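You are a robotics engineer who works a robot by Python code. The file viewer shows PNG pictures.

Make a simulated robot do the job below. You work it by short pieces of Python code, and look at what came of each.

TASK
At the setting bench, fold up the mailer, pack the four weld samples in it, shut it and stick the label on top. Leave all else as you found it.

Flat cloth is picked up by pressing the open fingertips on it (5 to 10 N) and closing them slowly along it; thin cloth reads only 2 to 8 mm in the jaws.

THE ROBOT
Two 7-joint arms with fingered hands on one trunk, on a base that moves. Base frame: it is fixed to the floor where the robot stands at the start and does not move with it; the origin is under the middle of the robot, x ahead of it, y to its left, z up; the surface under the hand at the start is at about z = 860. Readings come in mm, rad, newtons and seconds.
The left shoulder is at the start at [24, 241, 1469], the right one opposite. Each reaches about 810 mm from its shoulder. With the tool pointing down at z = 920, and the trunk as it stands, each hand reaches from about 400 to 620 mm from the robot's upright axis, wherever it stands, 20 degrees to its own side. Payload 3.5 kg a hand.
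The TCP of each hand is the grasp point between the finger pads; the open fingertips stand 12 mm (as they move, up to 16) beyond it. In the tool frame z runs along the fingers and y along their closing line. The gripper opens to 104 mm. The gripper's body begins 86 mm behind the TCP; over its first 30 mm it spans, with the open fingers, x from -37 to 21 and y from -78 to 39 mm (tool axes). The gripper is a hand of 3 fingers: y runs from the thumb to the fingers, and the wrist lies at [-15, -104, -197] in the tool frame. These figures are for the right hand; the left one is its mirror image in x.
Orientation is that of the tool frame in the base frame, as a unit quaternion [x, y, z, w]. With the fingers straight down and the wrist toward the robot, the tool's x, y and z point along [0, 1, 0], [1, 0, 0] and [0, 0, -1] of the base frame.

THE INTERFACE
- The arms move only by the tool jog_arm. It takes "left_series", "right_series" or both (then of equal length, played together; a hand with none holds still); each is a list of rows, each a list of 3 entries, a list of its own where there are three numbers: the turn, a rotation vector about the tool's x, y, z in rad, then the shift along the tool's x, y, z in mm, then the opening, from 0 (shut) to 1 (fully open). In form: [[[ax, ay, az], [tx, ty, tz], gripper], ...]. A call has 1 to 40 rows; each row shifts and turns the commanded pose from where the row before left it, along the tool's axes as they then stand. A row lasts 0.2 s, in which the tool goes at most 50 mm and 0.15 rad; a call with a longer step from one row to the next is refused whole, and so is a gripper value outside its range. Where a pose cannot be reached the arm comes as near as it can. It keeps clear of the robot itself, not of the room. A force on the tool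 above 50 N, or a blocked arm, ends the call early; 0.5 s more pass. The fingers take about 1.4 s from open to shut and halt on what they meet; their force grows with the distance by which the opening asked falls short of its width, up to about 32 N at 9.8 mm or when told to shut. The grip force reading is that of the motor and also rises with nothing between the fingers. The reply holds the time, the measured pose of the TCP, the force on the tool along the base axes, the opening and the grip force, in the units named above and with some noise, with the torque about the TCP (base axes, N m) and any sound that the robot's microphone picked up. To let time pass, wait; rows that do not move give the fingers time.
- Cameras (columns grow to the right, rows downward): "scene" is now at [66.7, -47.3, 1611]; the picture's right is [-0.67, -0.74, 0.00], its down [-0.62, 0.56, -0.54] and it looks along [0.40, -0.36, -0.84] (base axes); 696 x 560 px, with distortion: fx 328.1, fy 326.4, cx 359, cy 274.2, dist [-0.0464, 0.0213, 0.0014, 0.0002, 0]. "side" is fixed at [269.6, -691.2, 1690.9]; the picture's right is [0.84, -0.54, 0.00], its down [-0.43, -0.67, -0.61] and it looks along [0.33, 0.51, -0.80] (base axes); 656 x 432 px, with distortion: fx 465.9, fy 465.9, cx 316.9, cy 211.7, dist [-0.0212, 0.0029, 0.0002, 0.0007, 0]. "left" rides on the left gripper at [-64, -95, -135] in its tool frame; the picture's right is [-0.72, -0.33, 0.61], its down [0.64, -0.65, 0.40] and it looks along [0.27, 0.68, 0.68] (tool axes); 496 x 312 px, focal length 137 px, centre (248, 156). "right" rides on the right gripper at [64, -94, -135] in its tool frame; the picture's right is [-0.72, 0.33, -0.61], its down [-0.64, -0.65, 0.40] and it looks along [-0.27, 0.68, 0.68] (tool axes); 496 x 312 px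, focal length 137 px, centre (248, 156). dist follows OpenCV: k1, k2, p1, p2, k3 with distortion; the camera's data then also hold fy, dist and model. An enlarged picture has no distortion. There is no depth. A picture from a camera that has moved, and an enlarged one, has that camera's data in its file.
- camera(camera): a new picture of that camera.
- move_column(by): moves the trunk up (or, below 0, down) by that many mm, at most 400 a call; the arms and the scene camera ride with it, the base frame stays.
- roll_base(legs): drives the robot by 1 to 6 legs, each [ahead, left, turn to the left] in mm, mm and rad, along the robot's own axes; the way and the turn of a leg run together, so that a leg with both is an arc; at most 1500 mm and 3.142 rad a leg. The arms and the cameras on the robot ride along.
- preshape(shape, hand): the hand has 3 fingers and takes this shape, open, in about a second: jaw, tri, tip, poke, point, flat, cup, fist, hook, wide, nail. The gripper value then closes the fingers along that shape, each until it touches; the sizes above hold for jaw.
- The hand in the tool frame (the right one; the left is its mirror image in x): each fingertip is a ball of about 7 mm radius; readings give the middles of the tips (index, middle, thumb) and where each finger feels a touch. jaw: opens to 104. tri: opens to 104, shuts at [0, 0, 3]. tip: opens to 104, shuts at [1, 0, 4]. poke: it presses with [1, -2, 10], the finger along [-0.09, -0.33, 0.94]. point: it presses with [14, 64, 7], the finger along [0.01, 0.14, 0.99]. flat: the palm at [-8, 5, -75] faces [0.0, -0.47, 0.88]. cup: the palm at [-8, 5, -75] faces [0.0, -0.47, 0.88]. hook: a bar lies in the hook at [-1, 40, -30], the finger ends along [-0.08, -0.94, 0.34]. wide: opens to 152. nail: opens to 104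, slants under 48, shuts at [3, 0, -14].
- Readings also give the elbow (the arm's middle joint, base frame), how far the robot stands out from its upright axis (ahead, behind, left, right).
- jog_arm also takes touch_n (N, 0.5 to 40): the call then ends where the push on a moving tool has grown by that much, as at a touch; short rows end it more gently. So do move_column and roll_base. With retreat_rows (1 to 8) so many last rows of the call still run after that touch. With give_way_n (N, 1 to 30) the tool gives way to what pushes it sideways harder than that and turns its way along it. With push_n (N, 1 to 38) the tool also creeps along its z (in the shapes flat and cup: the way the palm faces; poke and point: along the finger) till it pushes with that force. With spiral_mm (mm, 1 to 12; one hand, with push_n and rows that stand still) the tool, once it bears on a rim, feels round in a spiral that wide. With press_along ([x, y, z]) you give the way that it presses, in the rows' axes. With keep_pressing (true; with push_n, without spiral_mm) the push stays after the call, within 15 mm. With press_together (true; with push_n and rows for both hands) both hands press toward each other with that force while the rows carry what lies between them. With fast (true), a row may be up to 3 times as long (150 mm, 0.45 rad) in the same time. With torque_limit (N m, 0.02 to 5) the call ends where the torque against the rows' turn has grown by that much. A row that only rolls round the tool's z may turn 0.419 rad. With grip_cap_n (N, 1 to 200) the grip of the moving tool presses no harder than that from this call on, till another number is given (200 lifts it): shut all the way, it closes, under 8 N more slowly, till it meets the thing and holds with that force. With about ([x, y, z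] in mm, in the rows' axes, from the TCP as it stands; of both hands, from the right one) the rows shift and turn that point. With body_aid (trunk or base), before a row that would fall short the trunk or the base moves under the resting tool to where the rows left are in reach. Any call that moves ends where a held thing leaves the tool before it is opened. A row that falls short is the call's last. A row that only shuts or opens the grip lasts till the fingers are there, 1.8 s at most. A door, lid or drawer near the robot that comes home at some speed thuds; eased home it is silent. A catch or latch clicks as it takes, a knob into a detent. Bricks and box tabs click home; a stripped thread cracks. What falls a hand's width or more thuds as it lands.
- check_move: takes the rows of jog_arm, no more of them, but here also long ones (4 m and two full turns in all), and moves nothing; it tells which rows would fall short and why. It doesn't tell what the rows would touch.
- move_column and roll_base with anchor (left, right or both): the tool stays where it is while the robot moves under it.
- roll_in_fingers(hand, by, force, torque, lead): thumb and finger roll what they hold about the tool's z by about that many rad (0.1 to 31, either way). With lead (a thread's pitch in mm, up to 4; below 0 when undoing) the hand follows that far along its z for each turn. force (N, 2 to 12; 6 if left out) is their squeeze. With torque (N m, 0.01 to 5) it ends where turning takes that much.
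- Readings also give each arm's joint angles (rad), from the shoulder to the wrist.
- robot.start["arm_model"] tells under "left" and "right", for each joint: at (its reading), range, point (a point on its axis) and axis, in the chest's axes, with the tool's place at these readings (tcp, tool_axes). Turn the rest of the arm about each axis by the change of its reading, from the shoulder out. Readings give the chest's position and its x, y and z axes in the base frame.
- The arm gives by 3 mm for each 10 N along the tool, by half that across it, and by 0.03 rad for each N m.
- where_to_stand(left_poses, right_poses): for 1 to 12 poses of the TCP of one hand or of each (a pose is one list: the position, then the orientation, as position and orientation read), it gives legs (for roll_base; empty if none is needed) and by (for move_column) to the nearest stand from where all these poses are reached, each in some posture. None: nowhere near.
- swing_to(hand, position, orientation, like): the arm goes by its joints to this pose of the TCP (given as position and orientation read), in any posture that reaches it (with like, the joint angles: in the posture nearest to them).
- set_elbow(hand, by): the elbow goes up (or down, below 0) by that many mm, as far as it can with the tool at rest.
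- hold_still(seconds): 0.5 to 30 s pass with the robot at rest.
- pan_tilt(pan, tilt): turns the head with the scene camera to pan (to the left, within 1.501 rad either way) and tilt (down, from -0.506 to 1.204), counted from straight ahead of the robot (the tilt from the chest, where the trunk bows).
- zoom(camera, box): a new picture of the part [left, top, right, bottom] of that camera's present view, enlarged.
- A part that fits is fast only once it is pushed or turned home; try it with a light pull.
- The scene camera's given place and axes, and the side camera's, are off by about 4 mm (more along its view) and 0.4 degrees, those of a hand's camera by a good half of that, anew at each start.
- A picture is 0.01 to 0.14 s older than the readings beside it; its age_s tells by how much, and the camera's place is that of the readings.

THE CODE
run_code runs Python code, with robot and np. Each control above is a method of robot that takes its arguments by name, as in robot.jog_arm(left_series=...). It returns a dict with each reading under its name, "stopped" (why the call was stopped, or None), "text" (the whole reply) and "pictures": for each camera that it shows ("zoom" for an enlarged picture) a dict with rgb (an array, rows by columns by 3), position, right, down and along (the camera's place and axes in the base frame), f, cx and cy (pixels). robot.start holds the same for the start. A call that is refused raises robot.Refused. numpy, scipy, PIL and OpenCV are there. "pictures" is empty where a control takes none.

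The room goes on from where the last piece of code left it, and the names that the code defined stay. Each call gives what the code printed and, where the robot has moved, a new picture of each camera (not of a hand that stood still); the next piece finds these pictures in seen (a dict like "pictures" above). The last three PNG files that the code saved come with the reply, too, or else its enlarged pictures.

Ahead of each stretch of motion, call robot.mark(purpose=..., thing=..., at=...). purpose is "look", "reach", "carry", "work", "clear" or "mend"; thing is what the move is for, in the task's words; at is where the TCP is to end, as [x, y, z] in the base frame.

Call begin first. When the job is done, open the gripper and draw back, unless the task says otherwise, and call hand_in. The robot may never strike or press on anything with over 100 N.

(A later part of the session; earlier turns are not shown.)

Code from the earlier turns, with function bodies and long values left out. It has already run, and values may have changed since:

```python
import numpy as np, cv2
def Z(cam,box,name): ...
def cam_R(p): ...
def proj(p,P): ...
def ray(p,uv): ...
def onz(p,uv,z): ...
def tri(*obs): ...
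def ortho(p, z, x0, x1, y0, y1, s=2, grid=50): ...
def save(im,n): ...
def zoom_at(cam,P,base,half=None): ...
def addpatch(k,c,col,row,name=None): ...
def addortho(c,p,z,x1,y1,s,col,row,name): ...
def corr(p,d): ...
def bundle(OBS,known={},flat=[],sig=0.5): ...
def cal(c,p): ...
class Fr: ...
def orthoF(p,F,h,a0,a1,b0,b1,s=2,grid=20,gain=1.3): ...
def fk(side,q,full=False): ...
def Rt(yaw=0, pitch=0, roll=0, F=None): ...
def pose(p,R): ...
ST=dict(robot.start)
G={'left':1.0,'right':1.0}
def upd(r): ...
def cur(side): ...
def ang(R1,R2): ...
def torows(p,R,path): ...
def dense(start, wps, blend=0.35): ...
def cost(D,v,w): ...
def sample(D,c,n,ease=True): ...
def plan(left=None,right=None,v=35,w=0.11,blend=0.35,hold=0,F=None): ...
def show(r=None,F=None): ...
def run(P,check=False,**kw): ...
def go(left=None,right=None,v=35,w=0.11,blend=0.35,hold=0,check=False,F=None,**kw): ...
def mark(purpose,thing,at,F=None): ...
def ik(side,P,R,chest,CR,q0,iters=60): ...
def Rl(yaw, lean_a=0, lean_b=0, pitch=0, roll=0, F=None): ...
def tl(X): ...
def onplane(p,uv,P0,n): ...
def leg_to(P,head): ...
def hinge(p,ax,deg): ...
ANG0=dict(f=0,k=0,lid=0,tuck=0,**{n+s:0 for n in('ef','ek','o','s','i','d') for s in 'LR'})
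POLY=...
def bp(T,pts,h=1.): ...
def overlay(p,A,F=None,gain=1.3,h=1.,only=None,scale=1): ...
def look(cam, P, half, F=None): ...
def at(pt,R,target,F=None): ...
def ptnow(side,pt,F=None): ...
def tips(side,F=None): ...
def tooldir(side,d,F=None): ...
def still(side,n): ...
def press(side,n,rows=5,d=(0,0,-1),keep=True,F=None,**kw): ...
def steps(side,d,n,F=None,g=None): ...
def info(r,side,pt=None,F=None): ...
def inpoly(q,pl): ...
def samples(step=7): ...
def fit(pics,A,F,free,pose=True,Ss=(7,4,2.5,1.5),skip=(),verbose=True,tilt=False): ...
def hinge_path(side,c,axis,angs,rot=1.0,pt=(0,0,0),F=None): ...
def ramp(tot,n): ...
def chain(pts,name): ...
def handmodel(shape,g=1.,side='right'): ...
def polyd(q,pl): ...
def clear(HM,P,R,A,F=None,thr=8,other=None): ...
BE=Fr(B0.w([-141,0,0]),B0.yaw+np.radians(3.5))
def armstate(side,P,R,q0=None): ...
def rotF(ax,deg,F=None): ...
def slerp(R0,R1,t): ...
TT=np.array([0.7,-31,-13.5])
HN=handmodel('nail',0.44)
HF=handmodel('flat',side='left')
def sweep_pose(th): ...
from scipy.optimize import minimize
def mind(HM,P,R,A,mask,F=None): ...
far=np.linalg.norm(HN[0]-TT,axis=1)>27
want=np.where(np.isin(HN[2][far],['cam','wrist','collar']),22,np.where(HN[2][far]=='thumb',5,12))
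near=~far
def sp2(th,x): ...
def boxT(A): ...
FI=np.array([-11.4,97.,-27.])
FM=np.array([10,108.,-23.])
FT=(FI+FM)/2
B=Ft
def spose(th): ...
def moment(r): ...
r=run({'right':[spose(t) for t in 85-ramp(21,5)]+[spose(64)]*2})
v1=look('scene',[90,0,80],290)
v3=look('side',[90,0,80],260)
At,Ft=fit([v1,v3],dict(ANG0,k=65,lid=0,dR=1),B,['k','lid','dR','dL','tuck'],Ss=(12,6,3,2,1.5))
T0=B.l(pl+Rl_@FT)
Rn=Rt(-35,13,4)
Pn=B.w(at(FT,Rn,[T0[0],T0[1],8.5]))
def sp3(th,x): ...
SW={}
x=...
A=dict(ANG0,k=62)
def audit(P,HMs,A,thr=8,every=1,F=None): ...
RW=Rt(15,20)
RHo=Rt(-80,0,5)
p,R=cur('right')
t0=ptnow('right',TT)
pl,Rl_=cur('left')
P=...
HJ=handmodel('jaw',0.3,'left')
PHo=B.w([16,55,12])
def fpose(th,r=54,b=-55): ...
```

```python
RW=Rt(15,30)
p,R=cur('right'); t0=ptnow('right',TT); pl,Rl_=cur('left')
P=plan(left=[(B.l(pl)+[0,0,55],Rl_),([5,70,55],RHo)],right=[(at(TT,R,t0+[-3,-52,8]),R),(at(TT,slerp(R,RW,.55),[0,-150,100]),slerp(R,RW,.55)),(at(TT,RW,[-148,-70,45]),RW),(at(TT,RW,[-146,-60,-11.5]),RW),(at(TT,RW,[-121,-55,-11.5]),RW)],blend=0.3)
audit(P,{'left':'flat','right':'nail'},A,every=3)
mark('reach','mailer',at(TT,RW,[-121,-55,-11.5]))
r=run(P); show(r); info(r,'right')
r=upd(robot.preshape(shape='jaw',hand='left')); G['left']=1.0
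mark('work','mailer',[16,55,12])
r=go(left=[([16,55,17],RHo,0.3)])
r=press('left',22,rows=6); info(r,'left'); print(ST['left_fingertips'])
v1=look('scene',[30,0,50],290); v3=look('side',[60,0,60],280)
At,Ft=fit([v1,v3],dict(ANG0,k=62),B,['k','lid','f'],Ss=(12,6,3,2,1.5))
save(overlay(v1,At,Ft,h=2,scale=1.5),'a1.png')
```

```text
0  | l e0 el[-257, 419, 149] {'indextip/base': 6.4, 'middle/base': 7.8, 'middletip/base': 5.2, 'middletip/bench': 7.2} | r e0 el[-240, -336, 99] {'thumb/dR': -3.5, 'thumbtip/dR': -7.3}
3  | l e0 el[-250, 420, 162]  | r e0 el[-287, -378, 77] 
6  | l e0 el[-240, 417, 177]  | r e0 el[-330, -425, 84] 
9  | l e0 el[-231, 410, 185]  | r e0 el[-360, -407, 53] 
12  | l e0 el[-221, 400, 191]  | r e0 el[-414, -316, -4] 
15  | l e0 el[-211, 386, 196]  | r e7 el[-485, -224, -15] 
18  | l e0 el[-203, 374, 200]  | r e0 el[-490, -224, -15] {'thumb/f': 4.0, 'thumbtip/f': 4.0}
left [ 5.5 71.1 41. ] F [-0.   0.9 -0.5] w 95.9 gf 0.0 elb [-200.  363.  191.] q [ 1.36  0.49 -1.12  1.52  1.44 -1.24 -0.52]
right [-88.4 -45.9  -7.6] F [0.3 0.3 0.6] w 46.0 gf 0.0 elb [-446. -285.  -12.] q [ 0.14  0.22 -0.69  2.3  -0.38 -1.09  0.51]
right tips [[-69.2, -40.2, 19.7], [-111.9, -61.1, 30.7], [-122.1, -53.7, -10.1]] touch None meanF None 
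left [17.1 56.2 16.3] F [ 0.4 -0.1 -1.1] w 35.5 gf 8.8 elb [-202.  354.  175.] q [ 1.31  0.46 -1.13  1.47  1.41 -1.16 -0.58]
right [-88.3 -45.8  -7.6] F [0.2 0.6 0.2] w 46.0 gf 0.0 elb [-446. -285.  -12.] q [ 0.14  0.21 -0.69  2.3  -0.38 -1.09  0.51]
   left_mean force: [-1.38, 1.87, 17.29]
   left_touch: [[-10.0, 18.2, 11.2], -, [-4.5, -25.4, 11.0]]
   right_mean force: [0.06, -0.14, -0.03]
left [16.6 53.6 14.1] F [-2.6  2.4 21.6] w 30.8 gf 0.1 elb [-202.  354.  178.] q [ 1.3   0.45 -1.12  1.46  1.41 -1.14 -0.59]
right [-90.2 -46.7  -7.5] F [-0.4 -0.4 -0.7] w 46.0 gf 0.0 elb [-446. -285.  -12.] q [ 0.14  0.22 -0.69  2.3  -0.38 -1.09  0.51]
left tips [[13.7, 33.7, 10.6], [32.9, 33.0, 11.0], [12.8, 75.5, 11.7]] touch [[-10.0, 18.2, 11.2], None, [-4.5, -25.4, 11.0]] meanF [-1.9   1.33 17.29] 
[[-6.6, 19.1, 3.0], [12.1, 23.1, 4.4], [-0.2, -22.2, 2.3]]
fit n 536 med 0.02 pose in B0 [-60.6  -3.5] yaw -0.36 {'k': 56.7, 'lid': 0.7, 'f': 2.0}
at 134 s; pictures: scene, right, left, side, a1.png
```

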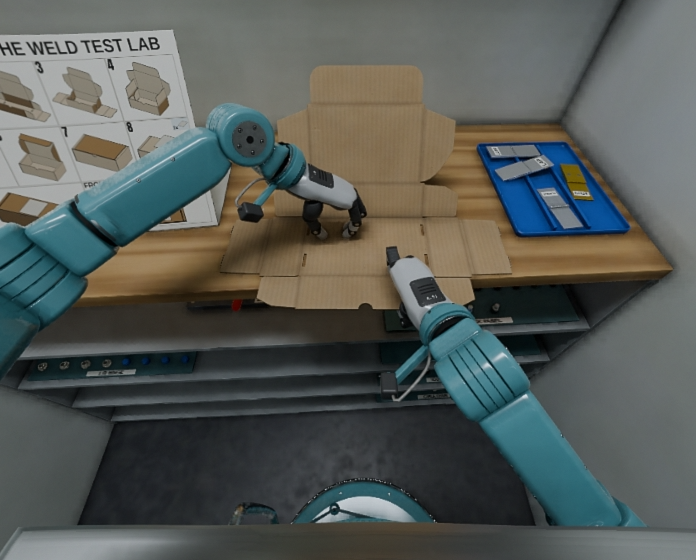

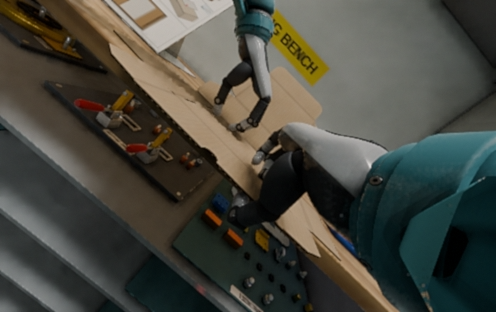

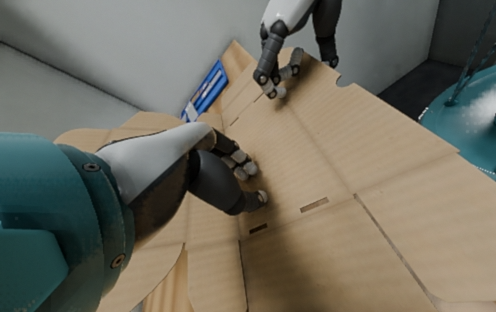

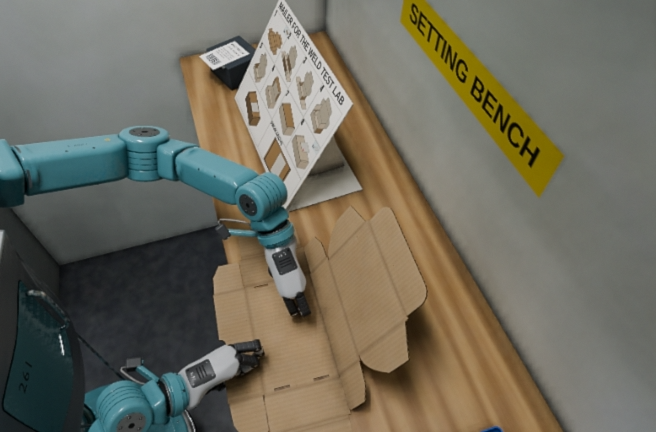

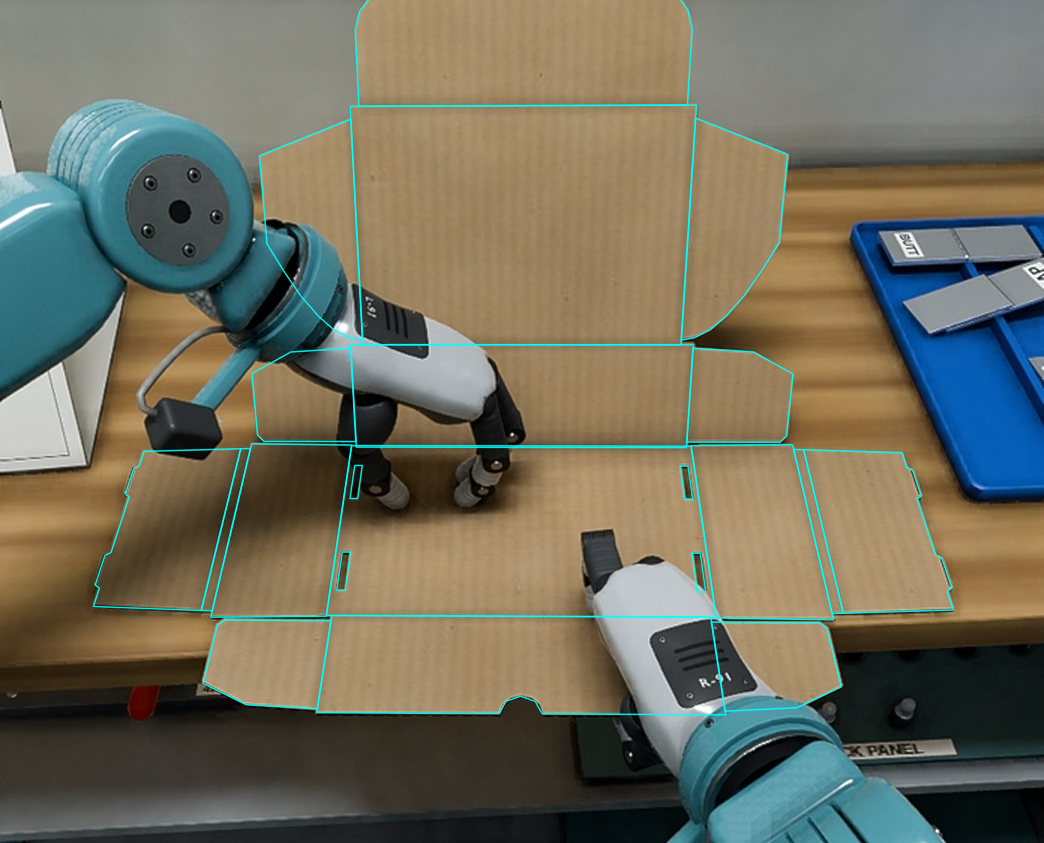

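```python
B=Ft; A=dict(ANG0,k=56.7)
def fpose(th,r=54,b=-55):
    R=Rt(15,30-14*np.clip(th/150,0,1))
    tip=bp(boxT(dict(ANG0,f=th))['f'],[(-66.5-r,b)],-7)[0]; return B.w(at(TT,R,tip)),R,G['right']
for th in(60,75): print(clear(HN,*fpose(th)[:2],dict(A,f=90)))
mark('work','mailer',B.l(fpose(153)[0]))
r=run({'right':[fpose(t) for t in ramp(153,17)]+[fpose(153)]*2}); info(r,'right'); show(r)
v1=look('scene',[-30,0,30],200); v3=look('side',[-30,0,30],200)
At,Ft=fit([v1,v3],dict(A,f=152),B,['f'],Ss=(8,5,3,2,1.5))
r=run({'right':[fpose(t) for t in 153-ramp(93,8)]+[fpose(60)]*2}); info(r,'right')
v1=look('scene',[-30,0,30],200); v3=look('side',[-30,0,30],200)
At,Ft=fit([v1,v3],dict(A,f=80),B,['f'],Ss=(14,8,5,3,2,1.5))
save(overlay(v1,At,Ft,h=2,scale=1.5),'a1.png'); save(overlay(v3,At,Ft,h=2,scale=1.6),'a3.png')
```

```text
{'middle/f': 1.6}
{'middle/f': 7.3}
right tips [[31.3, -39.2, 59.6], [-7.6, -59.4, 81.3], [-25.1, -55.0, 44.5]] touch [None, None, [-3.1, -24.9, -7.1]] meanF [-11.98  -0.98  11.2 ] 
   left_mean force: [3.95, -5.33, 22.21]
   left_touch: [[-9.9, 23.2, 12.0], -, [-1.5, -27.8, 12.7]]
   right_mean force: [-11.66, 2.93, 11.2]
   right_touch: [-, -, [-3.1, -24.9, -7.1]]
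left [16.5 50.1 16. ] F [ 5.2 -4.2 23.3] w 31.2 gf 0.1 elb [-200.  349.  174.] q [ 1.3   0.45 -1.12  1.46  1.4  -1.14 -0.59]
right [  6.5 -46.7  37.8] F [-11.5  -0.   11.2] w 46.0 gf 0.0 elb [-279. -287.   46.] q [ 0.73  0.21 -0.69  2.    0.09 -1.46  0.55]
fit n 199 med 0.07 pose in B0 [-55.6  -2.1] yaw 2.25 {'f': 140.2}
right tips [[-41.0, -40.9, 59.5], [-82.6, -61.3, 74.8], [-95.3, -55.1, 33.5]] touch None meanF [-0.04 -0.14  0.08] 
fit n 220 med 0.06 pose in B0 [-55.5  -2.1] yaw 2.27 {'f': 70.8}
at 142 s; pictures: scene, right, side, a1.png, a3.png
```

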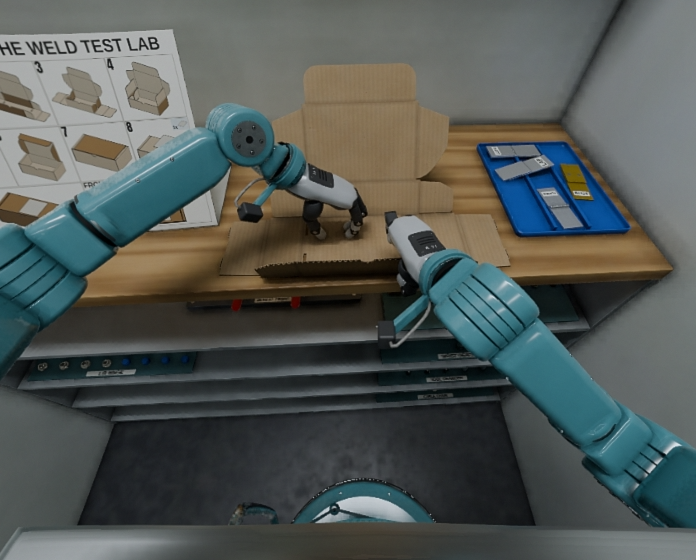

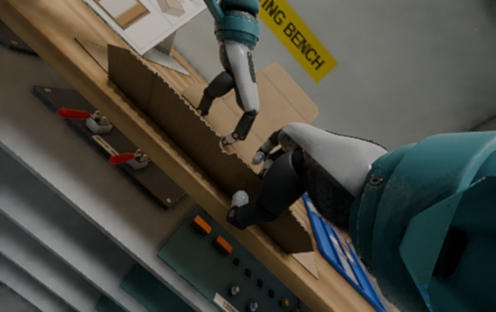

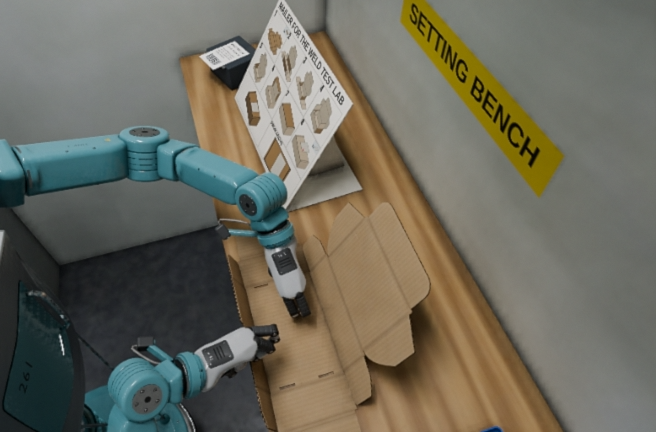

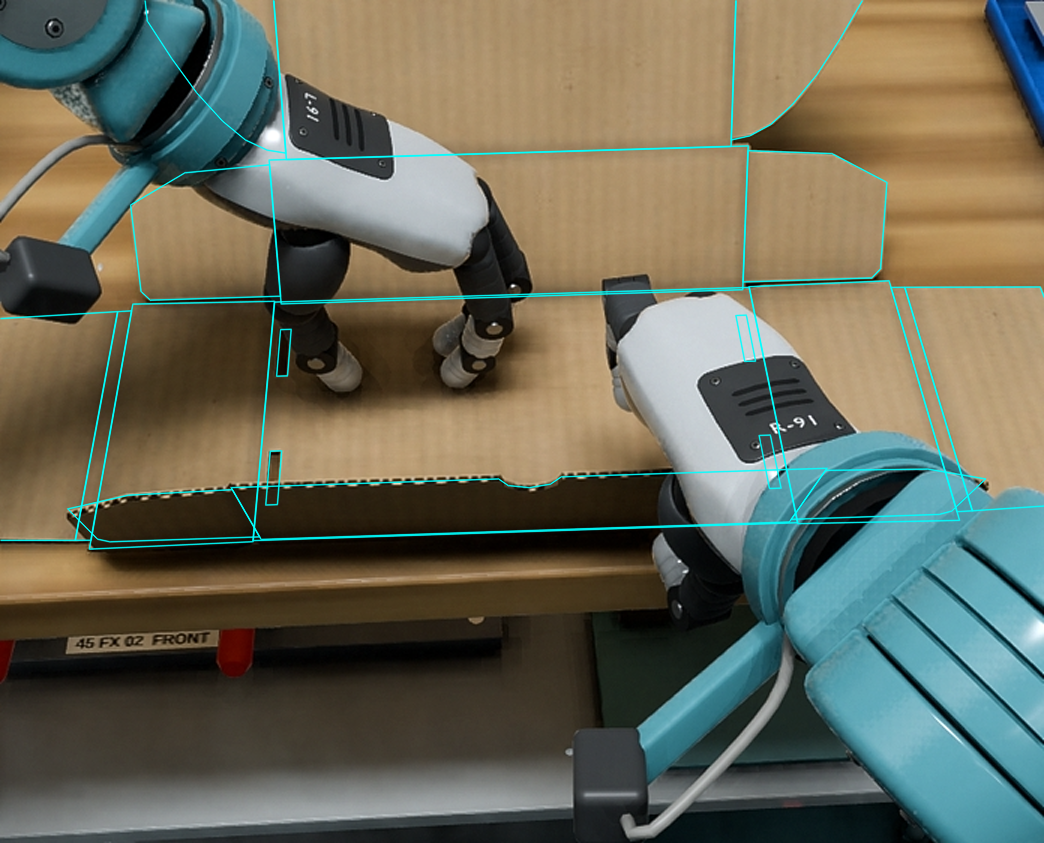

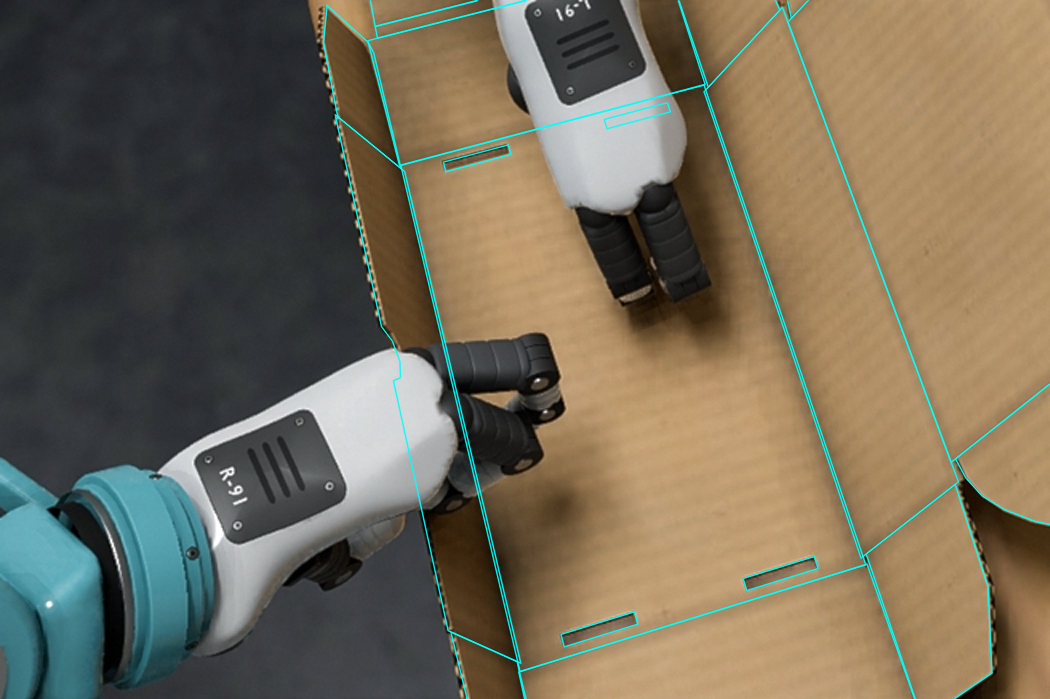

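```python
At,B=fit([v1,v3,look('scene',[60,0,60],290)],dict(A,f=71),Ft,['f','k','lid','efR','ekR','efL','ekL'],Ss=(4,2.5,1.5)); A=dict(ANG0,f=At['f'],k=At['k'])
print('bench edge a at b=-230,0,230:',[B.l(BE.w([0,y,0])).round(1).tolist() for y in(-230,0,230)])
def earpose(which,psi,u,w,yaw,pitch,roll=0,side='right',Aa=None,tt=None):
    m=-1 if side=='right' else 1; sg=-1 if which=='ef' else 1; key=which+('R' if side=='right' else 'L')
    Aq=dict(Aa or A,**{key:psi}); tip=bp(boxT(Aq)[key],[(sg*(66.5+w),m*(104.5+u))],-7.5)[0]
    R=rotF([0,-1,0],roll)@Rt(-m*yaw,pitch); return (B.w(at(TT if tt is None else tt,R,tip)),R,G[side]),Aq,tip
pl,Rl_=cur('left'); HJ=handmodel('jaw',0.28,'left')
def efR(psi): t=np.clip(psi/128,0,1); return earpose('ef',psi,47,33,20+62*t,45)
def ekR(psi): t=np.clip(psi/128,0,1); return earpose('ek',psi,51-5*t,35,76-6*t,45,roll=14*(1-t))
for fn,base in((efR,{}),(ekR,{'efR':64})):
    q=None
    for psi in(-12,0,30,60,90,110,128):
        ps,Aq,tip=fn(psi); Aq.update(base); q,e,el=armstate('right',ps[0],ps[1],q)
        print(psi,tip.round(0),round(e),el.round(0),clear(HN,ps[0],ps[1],Aq,other=(HJ,pl,Rl_)))
```

```text
fit n 434 med 0.01 pose in B0 [-55.5  -2.2] yaw 2.22 {'f': 74.2, 'k': 56.1, 'lid': 0.8, 'efR': -12.3, 'ekR': 0.1, 'efL': -2.3, 'ekL': 2.6}
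bench edge a at b=-230,0,230: [[-80.2, -224.5, 0.0], [-85.3, 5.5, 0.0], [-90.5, 235.4, 0.0]]
-12 [ -93. -149.   28.] 0 [-458. -415.   53.] {'thumb/efR': 4.7, 'thumbtip/efR': -0.0}
0 [ -84. -152.   30.] 0 [-449. -417.   55.] {'thumb/efR': 5.2, 'thumbtip/efR': 0.0}
30 [ -60. -149.   37.] 0 [-404. -457.  107.] {'thumb/efR': 5.5, 'thumbtip/efR': -0.0}
60 [ -40. -135.   43.] 0 [-346. -473.  172.] {'thumb/efR': 5.3, 'thumbtip/efR': 0.0}
90 [ -30. -113.   46.] 0 [-290. -457.  227.] {'thumb/efR': 4.6, 'thumbtip/efR': -0.0}
110 [-30. -96.  46.] 0 [-263. -436.  242.] {'thumb/efR': 3.9, 'thumbtip/efR': -0.0}
128 [-35. -82.  44.] 0 [-243. -416.  248.] {'thumb/efR': 3.1, 'thumbtip/efR': -0.0}
-12 [ 102. -153.   19.] 0 [-197. -320.  208.] {'index/dR': 2.3, 'index/lid': 7.5, 'indextip/dR': -2.4, 'indextip/ekR': 4.4, 'indextip/k': 3.7, 'indextip/lid': 6.8, 'middle/dR': -2.7, 'middle/ekR': 3.1, 'thumb/bench': 1.9, 'thumb/ekR': -2.2, 'thumbtip/ekR': 0.0}
0 [  93. -156.   25.] 0 [-202. -342.  223.] {'middle/dR': 7.6, 'middle/ekR': 5.2, 'thumb/bench': 7.7, 'thumb/ekR': 0.1, 'thumbtip/ekR': 0.0}
30 [  71. -152.   40.] 0 [-214. -376.  249.] {'thumb/ekR': 2.5, 'thumbtip/ekR': 0.0}
60 [  55. -136.   51.] 0 [-222. -391.  265.] {'thumb/ekR': 4.2, 'thumbtip/ekR': -0.0}
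90 [  47. -113.   57.] 0 [-221. -390.  272.] {'thumb/ekR': 4.9, 'thumbtip/ekR': 0.0}
110 [ 47. -97.  56.] 0 [-216. -383.  273.] {'thumb/ekR': 4.7, 'thumbtip/ekR': -0.0}
128 [ 52. -83.  53.] 0 [-210. -372.  271.] {'thumb/ekR': 4.1, 'thumbtip/ekR': 0.0}
at 142 s; pictures: 250_zoom.png
```

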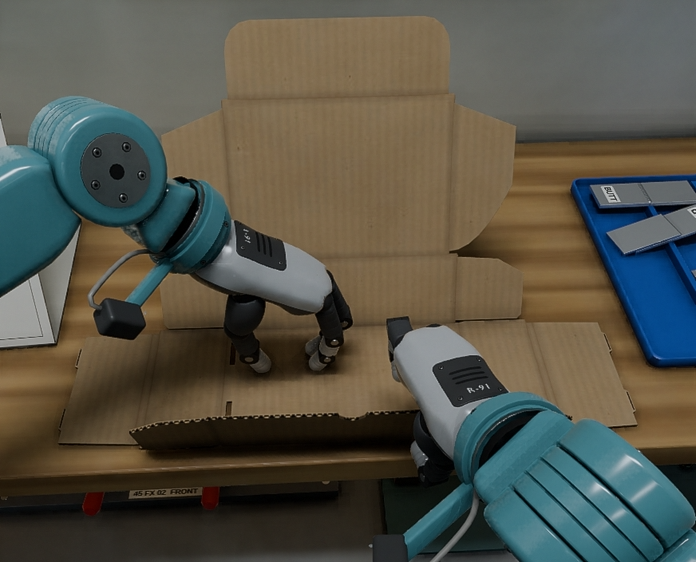

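```python
v1=look('scene',[-70,0,30],200); v3=look('side',[-70,60,30],150); v2=look('right',[-70,40,30],170); v4=look('left',[-70,-20,30],200); v5=look('right',[-70,-130,30],90)
At,Ft=fit([v1,v2,v3,v4,v5],dict(A,f=72),B,['f','efR','efL'],Ss=(5,3,2,1.2),pose=False)
save(overlay(v3,At,Ft,h=1,scale=1.6,only=['f','efL','efR']),'a1.png'); save(overlay(v1,At,Ft,h=1,scale=1.5,only=['f','efL','efR']),'a2.png'); save(overlay(v4,At,Ft,h=1,scale=2,only=['f','efL','efR']),'a3.png')
```

```text
fit n 395 med 0.0 pose in B0 [-55.5  -2.2] yaw 2.22 {'f': 72.2, 'efR': -1.4, 'efL': -2.0}
at 142 s; pictures: a1.png, a2.png, a3.png
```

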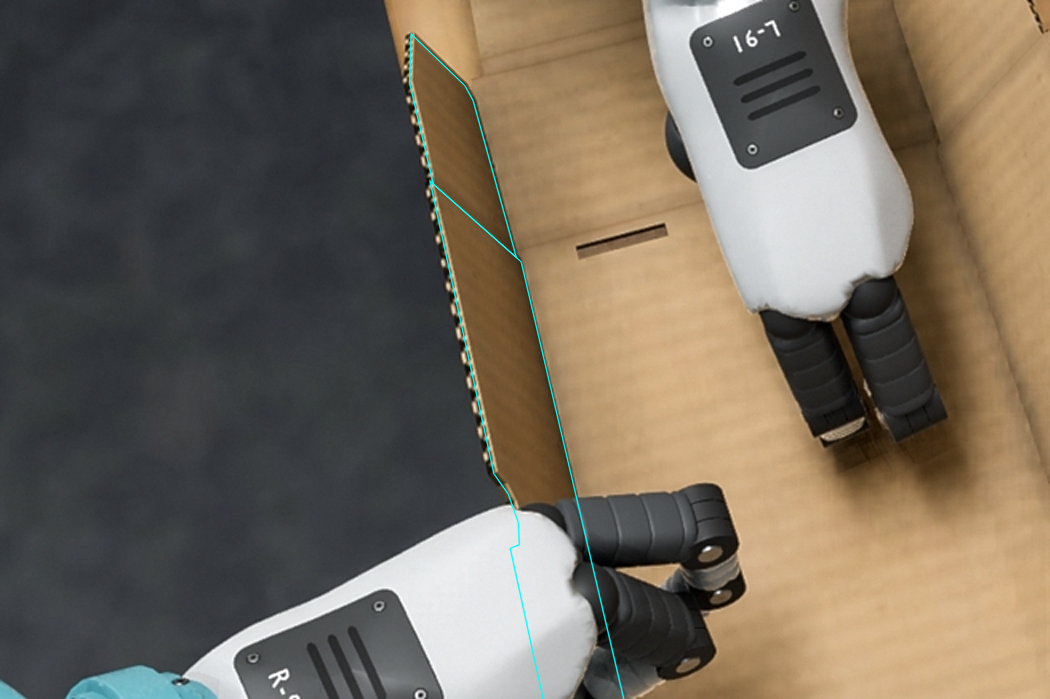

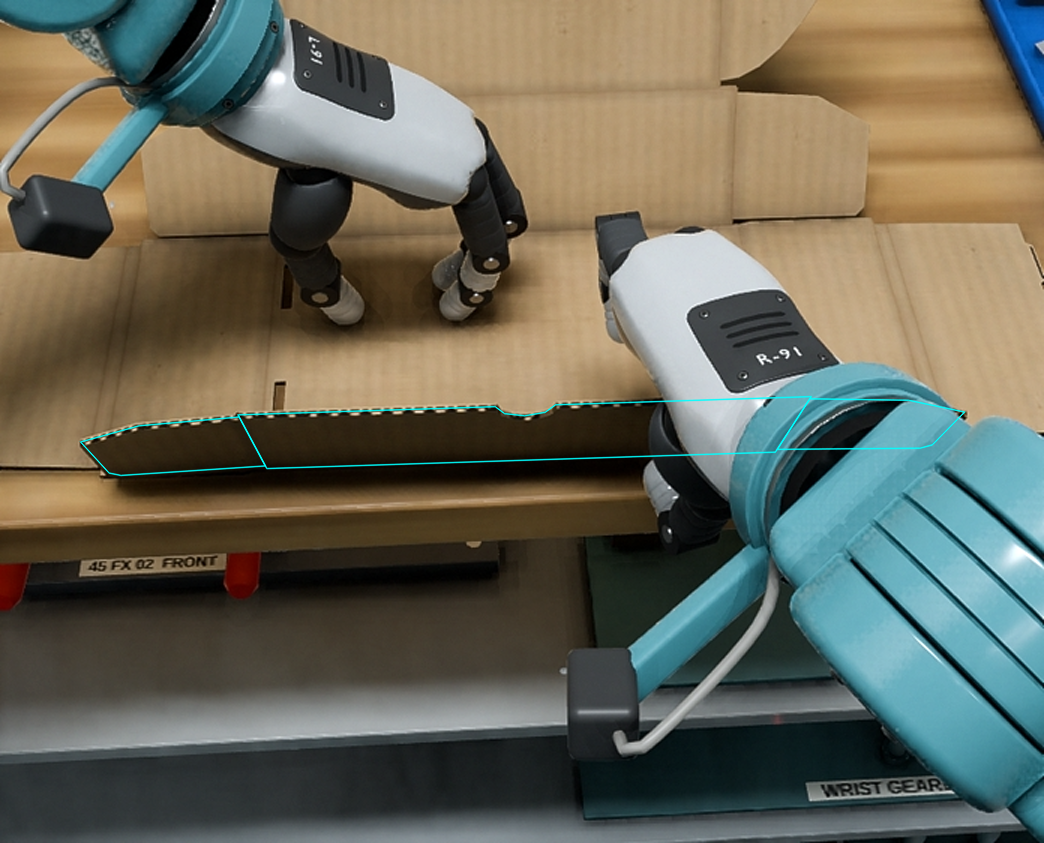

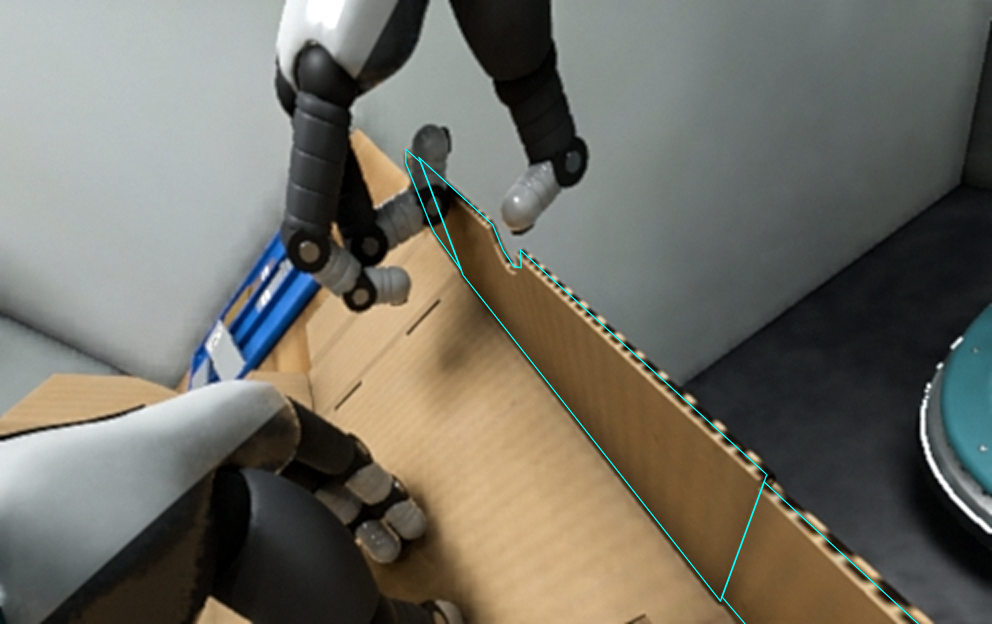

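```python
A=dict(ANG0,f=72,k=56)
def efR(psi): t=np.clip(psi/130,0,1); return earpose('ef',psi,47,33,15+42*t,45)
def ekR(psi): t=np.clip(psi/130,0,1); return earpose('ek',psi,51-5*t,36,76-12*t,45,roll=22*(1-t))
def wp(ps): return (B.l(ps[0]),ps[1])
R45=Rt(15,45)
P1=plan(right=[(at(TT,R45,[-98,-100,30]),R45),wp(efR(-10)[0])],v=28)
P1['right']+=[efR(s)[0] for s in -10+ramp(140,12)]
As=[A]*(len(P1['right'])-12)+[dict(A,efR=max(s,0)) for s in -10+ramp(140,12)]
audit(P1,{'left':'jaw','right':'nail'},As,every=2); run(P1,check=True)
mark('work','mailer',B.l(P1['right'][-1][0]))
```

```text
0  | r e0 el[-369, -307, 15] {'middle/f': -1.8, 'middletip/f': 6.0}
2  | r e0 el[-406, -345, 17] {'middle/f': -2.3, 'middletip/f': 7.7}
4  | r e0 el[-445, -383, 31] {'middle/efR': -0.7}
6  | r e0 el[-454, -409, 48] {'middle/efR': 4.2}
8  | r e0 el[-437, -421, 60] {'thumb/efR': 5.5, 'thumbtip/efR': 0.0}
10  | r e0 el[-409, -440, 85] {'thumb/efR': 5.4, 'thumbtip/efR': 0.0}
12  | r e0 el[-379, -450, 109] {'thumb/efR': 4.8, 'thumbtip/efR': 0.0}
14  | r e0 el[-349, -454, 135] {'thumb/efR': 3.7, 'thumbtip/efR': -0.0}
16  | r e0 el[-321, -453, 162] {'thumb/efR': 2.3, 'thumbtip/efR': -0.0}
18  | r e0 el[-301, -450, 184] {'thumb/efR': 0.9, 'thumbtip/efR': -0.0}
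19 rows; every row is in reach
right fingertips at the last pose, as now bent (base frame): [[398.0, -410.0, 949.0], [369.0, -448.0, 948.0], [365.0, -438.0, 906.0]]
at 142 s; pictures: scene, side
```

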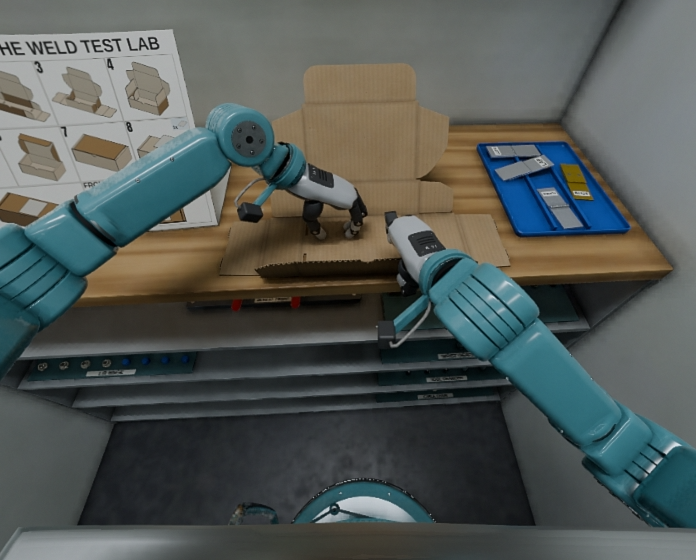

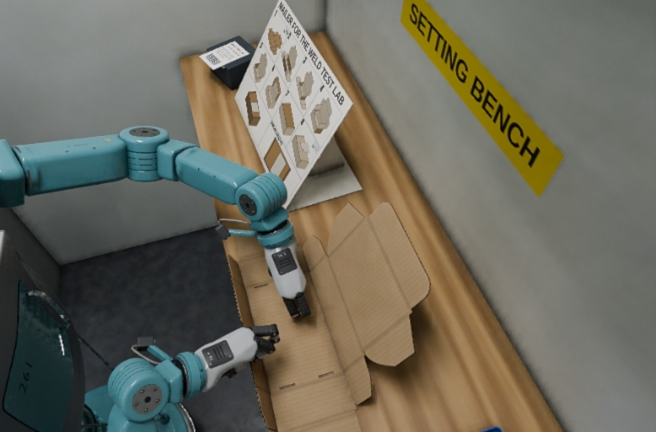

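```python
def efR(psi): t=np.clip(psi/130,0,1); return earpose('ef',psi,47,38-5*t,15+42*t,45)
mark('reach','mailer',B.l(efR(-10)[0][0]))
r=go(right=[(at(TT,Rt(15,36),[-98,-75,41]),Rt(15,36)),(at(TT,R45,[-98,-120,38]),R45),wp(efR(-8)[0])],v=28)
el=B.l(ST['right_elbow'])
if el[1]>-425:
    mark('work','mailer',B.l(efR(130)[0][0]))
    r=run({'right':[efR(s)[0] for s in -8+ramp(138,11)]+[efR(130)[0]]*2}); show(r); info(r,'right')
    v1=look('scene',[-30,-60,30],200); v2=look('left',[-40,-100,30],110); v3=look('side',[-30,-60,30],200)
    At,Ft=fit([v1,v2,v3],dict(A,f=68,efR=128),B,['f','efR'],Ss=(10,6,3,2,1.2))
    save(overlay(v2,At,Ft,h=1,scale=2,only=['f','efR']),'a1.png')
```

```text
left_touch: [[-9.8, 23.9, 12.0], -, [-6.5, -26.9, 11.9]]
left [13.7 50.1 15.3] F [-0.1 -0.1 21.9] w 32.9 gf 0.1 elb [-193.  358.  173.] q [ 1.29  0.46 -1.12  1.46  1.41 -1.14 -0.6 ]
right [ -62.9 -141.3   44.3] F [ 0.7 -0.1  0.9] w 45.1 gf 0.1 elb [-453. -407.   44.] q [ 0.19  0.7  -0.56  2.36 -0.35 -0.75  0.92]
   left_mean force: [-0.65, -1.41, 21.19]
   left_touch: [[-10.4, 23.1, 12.6], -, [-2.0, -26.5, 11.8]]
   right_mean force: [0.18, -0.27, 0.24]
   right_touch: [-, -, [7.0, -26.4, -8.0]]
left [13.1 48.2 13.4] F [ 0.5 -1.3 20.4] w 32.5 gf 0.0 elb [-193.  358.  173.] q [ 1.29  0.45 -1.12  1.46  1.41 -1.13 -0.59]
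right [-16.8 -57.4  58. ] F [-0.1 -0.5  0.5] w 46.0 gf 0.0 elb [-300. -450.  183.] q [ 1.21  0.91 -1.44  1.88  0.44  0.05  0.72]
right tips [[-10.7, -47.0, 89.6], [-29.5, -92.0, 87.9], [-36.0, -84.2, 46.0]] touch [None, None, [7.0, -26.4, -8.0]] meanF [ 0.25 -0.21  0.24] 
fit n 274 med 0.03 pose in B0 [-55.7  -2.3] yaw 2.16 {'f': 72.5, 'efR': 125.9}
at 146 s; pictures: scene, right, side, a1.png
```

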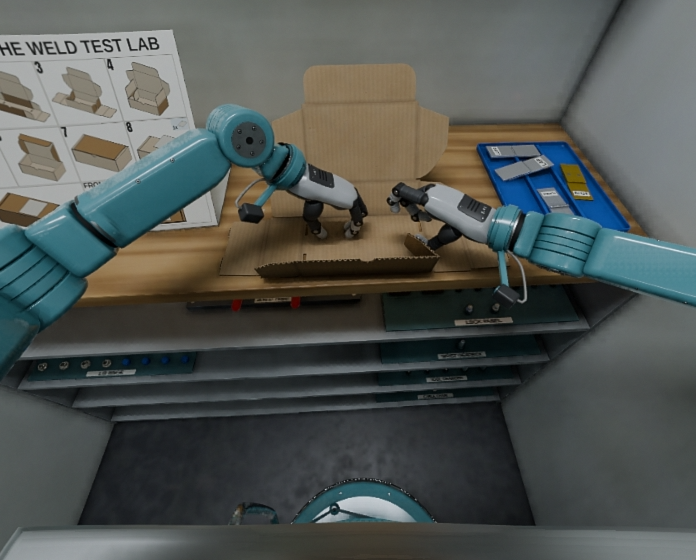

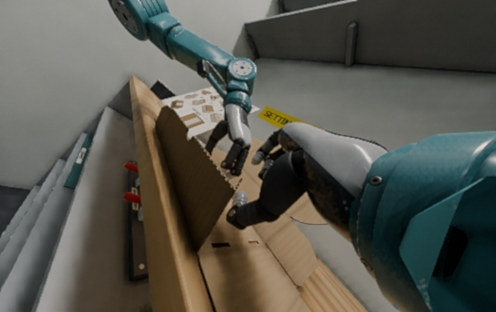

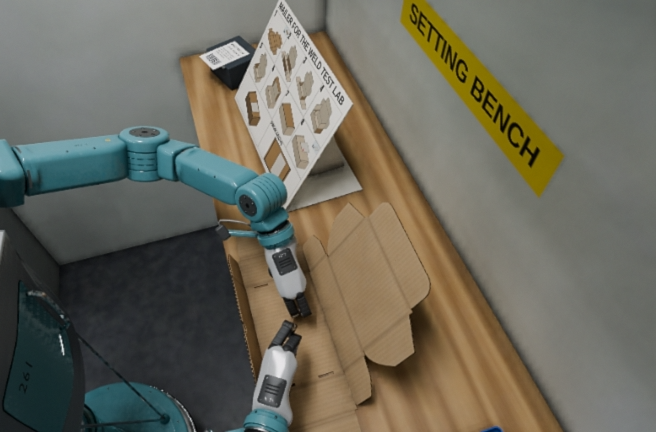

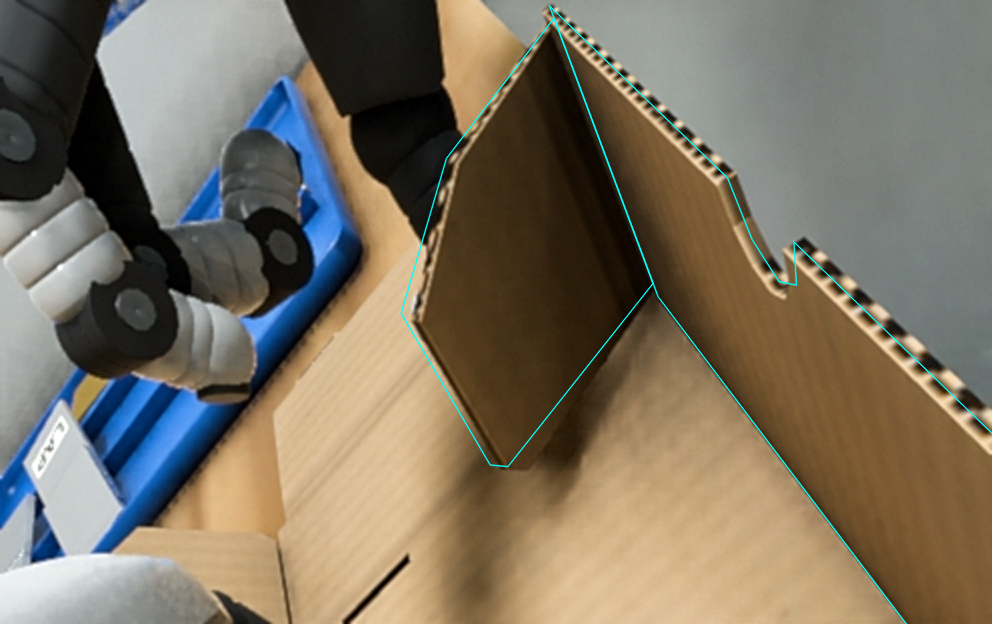

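```python
sc=cal('scene',seen['scene']); print([BE.l(onz(sc,uv,0)).round(0) for uv in((501,403),(530,466),(556,523))],[BE.l(onz(sc,uv,860)).round(0) for uv in((563,124),(672,270))],ST['stands out'],BE.l(ST['right_elbow']))
w=robot.zoom(camera='scene',box=[440,220,696,530])['pictures']['zoom']; save(np.clip(w['rgb']*1.8,0,255).astype(np.uint8),'a1.png')
def ekR(psi): t=np.clip(psi/130,0,1); return earpose('ek',psi,51-5*t,36,72-12*t,45,roll=22*(1-t))
Rm=Rt(58,45); Rk=ekR(-9)[0][1]
P2=plan(right=[wp(efR(92)[0]),(at(TT,Rm,[0,-155,46]),Rm),(at(TT,Rk,[75,-192,32]),Rk),(at(TT,Rk,[102,-183,23]),Rk),wp(ekR(-9)[0])],v=28,blend=.3)
n0=len(P2['right']); ss=-9+ramp(139,11); P2['right']+=[ekR(s)[0] for s in ss]
As=[dict(A,efR=max(63,120-20*i)) for i in range(n0)]+[dict(A,efR=63,ekR=max(s,0)) for s in ss]
audit(P2,{'left':'jaw','right':'nail'},As,every=1); run(P2,check=True)
```

```text
[array([   2., -526., -860.]), array([-212., -563., -860.]), array([-371., -589., -860.])] [array([ 452., -528.,    0.]), array([  -5., -514.,    0.])] [598.0, 240.0, 425.0, 528.0] [-224.5878 -451.0205  183.2   ]
0  | r e0 el[-310, -453, 174] {'thumb/efR': 2.5, 'thumbtip/efR': 0.9}
1  | r e0 el[-328, -454, 155] {'thumb/efR': -0.9, 'thumbtip/efR': -3.9}
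2  | r e0 el[-333, -461, 163] {'thumb/efR': 2.9, 'thumbtip/efR': -1.5}
3  | r e0 el[-311, -467, 210] {'thumb/efR': 4.9, 'thumbtip/efR': 4.8}
4  | r e0 el[-294, -461, 231] 
5  | r e0 el[-283, -452, 229] 
6  | r e0 el[-272, -441, 224] 
7  | r e0 el[-260, -427, 218] 
8  | r e0 el[-246, -407, 210] 
9  | r e0 el[-225, -372, 198] {'cam/bench': 3.4, 'thumb/bench': 6.2}
10  | r e0 el[-220, -362, 196] {'cam/bench': 0.8, 'indextip/dR': 4.9, 'middle/dR': 7.7, 'middle/ekR': 6.7, 'thumb/bench': 3.6}
11  | r e0 el[-220, -361, 196] {'cam/bench': 0.3, 'indextip/dR': 3.4, 'indextip/ekR': 7.2, 'indextip/k': 7.9, 'middle/dR': 5.3, 'middle/ekR': 1.6, 'thumb/bench': 3.1, 'thumb/ekR': 6.4, 'thumbtip/ekR': 7.9}
12  | r e0 el[-224, -372, 200] {'cam/bench': 4.3, 'middle/ekR': 7.1, 'thumb/bench': 7.1, 'thumb/ekR': 0.9, 'thumbtip/ekR': 0.7}
13  | r e0 el[-233, -389, 207] {'thumb/ekR': 1.2, 'thumbtip/ekR': 0.0}
14  | r e0 el[-240, -402, 214] {'thumb/ekR': 2.1, 'thumbtip/ekR': 0.0}
15  | r e0 el[-246, -411, 219] {'thumb/ekR': 2.9, 'thumbtip/ekR': 0.0}
16  | r e0 el[-250, -418, 224] {'thumb/ekR': 3.6, 'thumbtip/ekR': 0.0}
17  | r e0 el[-252, -421, 227] {'thumb/ekR': 4.1, 'thumbtip/ekR': 0.0}
18  | r e0 el[-251, -421, 229] {'thumb/ekR': 4.5, 'thumbtip/ekR': 0.0}
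19  | r e0 el[-249, -418, 230] {'thumb/ekR': 4.6, 'thumbtip/ekR': 0.0}
20  | r e0 el[-244, -414, 230] {'thumb/ekR': 4.6, 'thumbtip/ekR': 0.0}
21  | r e0 el[-239, -407, 230] {'thumb/ekR': 4.4, 'thumbtip/ekR': -0.0}
22  | r e0 el[-235, -402, 230] {'thumb/ekR': 4.1, 'thumbtip/ekR': -0.0}
23 rows; every row is in reach
right fingertips at the last pose, as now bent (base frame): [[482.0, -432.0, 957.0], [455.0, -472.0, 957.0], [450.0, -462.0, 915.0]]
at 146 s; pictures: scene, side, a1.png
```

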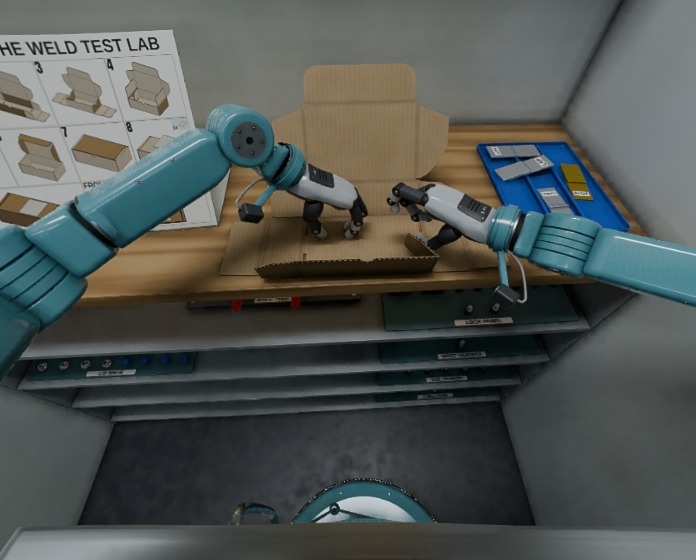

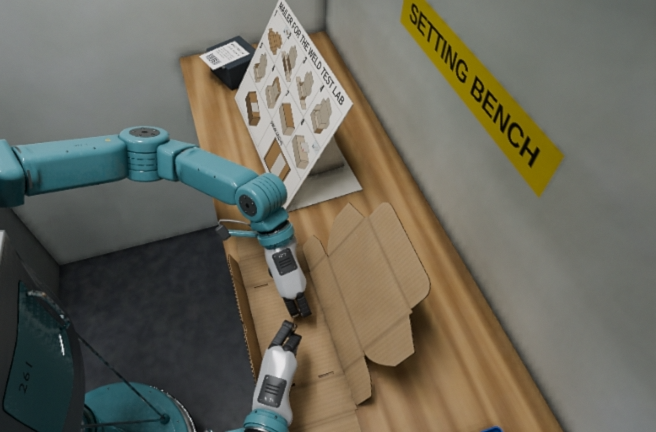

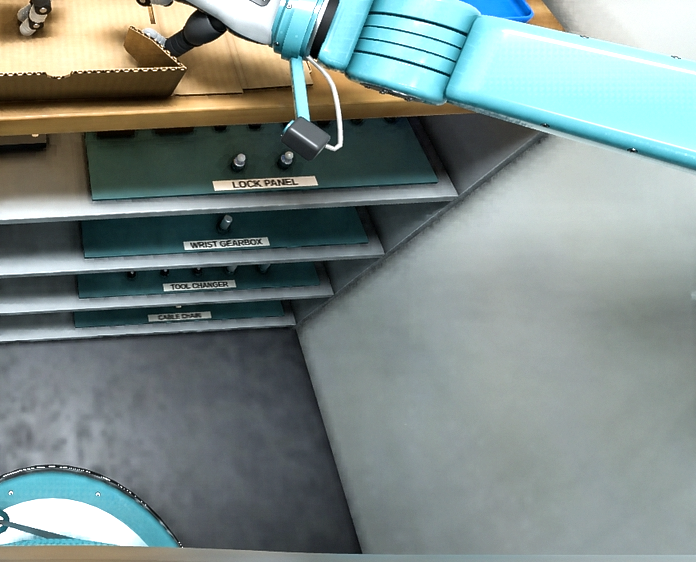

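```python
wz=cal('scene',w); print([BE.l(onz(wz,uv,0)).round(0) for uv in((298,330),(361,552))])
mark('reach','mailer',B.l(cur('right')[0]))
r=upd(robot.set_elbow(hand='right',by=-120)); show(r)
def ekR(psi): t=np.clip(psi/130,0,1); return earpose('ek',psi,52-6*t,37,78-18*t,43,roll=12*(1-t))
Rm=Rt(58,45); Rk=ekR(-9)[0][1]
P2=plan(right=[wp(efR(92)[0]),(at(TT,Rm,[0,-155,46]),Rm),(at(TT,Rk,[72,-192,34]),Rk),(at(TT,Rk,[99,-184,25]),Rk),wp(ekR(-5)[0])],v=28,blend=.3)
n0=len(P2['right']); ss=-5+ramp(135,11); P2['right']+=[ekR(s)[0] for s in ss]
As=[dict(A,efR=max(63,120-20*i)) for i in range(n0)]+[dict(A,efR=63,ekR=max(s,0)) for s in ss]
audit(P2,{'left':'jaw','right':'nail'},As,every=1); run(P2,check=True)
```

```text
[array([   2., -528., -860.]), array([-371., -521., -860.])]
   left_touch: [[-9.9, 23.0, 12.3], -, [-4.5, -26.0, 12.4]]
   right_touch: [-, -, [7.2, -25.5, -8.3]]
left [13.1 48.6 13.7] F [ 0.5 -1.2 22.6] w 32.1 gf 0.0 elb [-193.  358.  176.] q [ 1.29  0.45 -1.12  1.46  1.41 -1.14 -0.6 ]
right [-18.9 -56.2  58.3] F [ 1.1 -0.1 -0.7] w 46.0 gf 0.0 elb [-342. -411.   93.] q [ 0.71  0.73 -0.76  1.88 -1.59  0.4   2.48]
0  | r e0 el[-347, -420, 95] {'thumb/efR': 1.2, 'thumbtip/efR': -0.4}
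1  | r e0 el[-358, -423, 91] {'thumb/efR': -0.5, 'thumbtip/efR': -3.5}
2  | r e0 el[-355, -439, 111] {'thumb/efR': 4.9, 'thumbtip/efR': 0.5}
3  | r e0 el[-346, -436, 113] 
4  | r e0 el[-333, -420, 105] 
5  | r e0 el[-312, -403, 105] 
6  | r e0 el[-287, -386, 112] 
7  | r e0 el[-257, -364, 129] 
8  | r e0 el[-220, -328, 158] 
9  | r e0 el[-211, -311, 164] {'index/dR': 6.3, 'indextip/dR': 3.4, 'middle/dR': 2.8, 'thumb/ekR': 6.1, 'thumbtip/ekR': 4.8}
10  | r e0 el[-214, -310, 157] {'index/dR': 6.5, 'indextip/dR': 2.0, 'indextip/ekR': 7.2, 'indextip/k': 7.5, 'middle/dR': 0.7, 'middle/ekR': 3.7, 'thumb/bench': 7.9, 'thumb/ekR': 4.4, 'thumbtip/ekR': 4.5}
11  | r e0 el[-224, -323, 147] {'middle/dR': 7.3, 'middle/ekR': 6.3, 'thumb/ekR': 0.2, 'thumbtip/ekR': 0.0}
12  | r e0 el[-240, -341, 133] {'thumb/ekR': 1.3, 'thumbtip/ekR': -0.0}
13  | r e0 el[-254, -354, 125] {'thumb/ekR': 2.2, 'thumbtip/ekR': -0.0}
14  | r e0 el[-264, -363, 119] {'thumb/ekR': 3.1, 'thumbtip/ekR': 0.0}
15  | r e0 el[-272, -370, 116] {'thumb/ekR': 3.8, 'thumbtip/ekR': 0.0}
16  | r e0 el[-277, -375, 114] {'thumb/ekR': 4.3, 'thumbtip/ekR': 0.0}
17  | r e0 el[-279, -377, 113] {'thumb/ekR': 4.6, 'thumbtip/ekR': 0.0}
18  | r e0 el[-279, -377, 113] {'thumb/ekR': 4.8, 'thumbtip/ekR': 0.0}
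19  | r e0 el[-277, -375, 113] {'thumb/ekR': 4.7, 'thumbtip/ekR': 0.0}
20  | r e0 el[-274, -372, 115] {'thumb/ekR': 4.5, 'thumbtip/ekR': 0.0}
21  | r e0 el[-271, -370, 116] {'thumb/ekR': 4.3, 'thumbtip/ekR': 0.0}
22 rows; every row is in reach
right fingertips at the last pose, as now bent (base frame): [[485.0, -433.0, 956.0], [458.0, -473.0, 957.0], [452.0, -464.0, 916.0]]
at 149 s; pictures: scene, side
```

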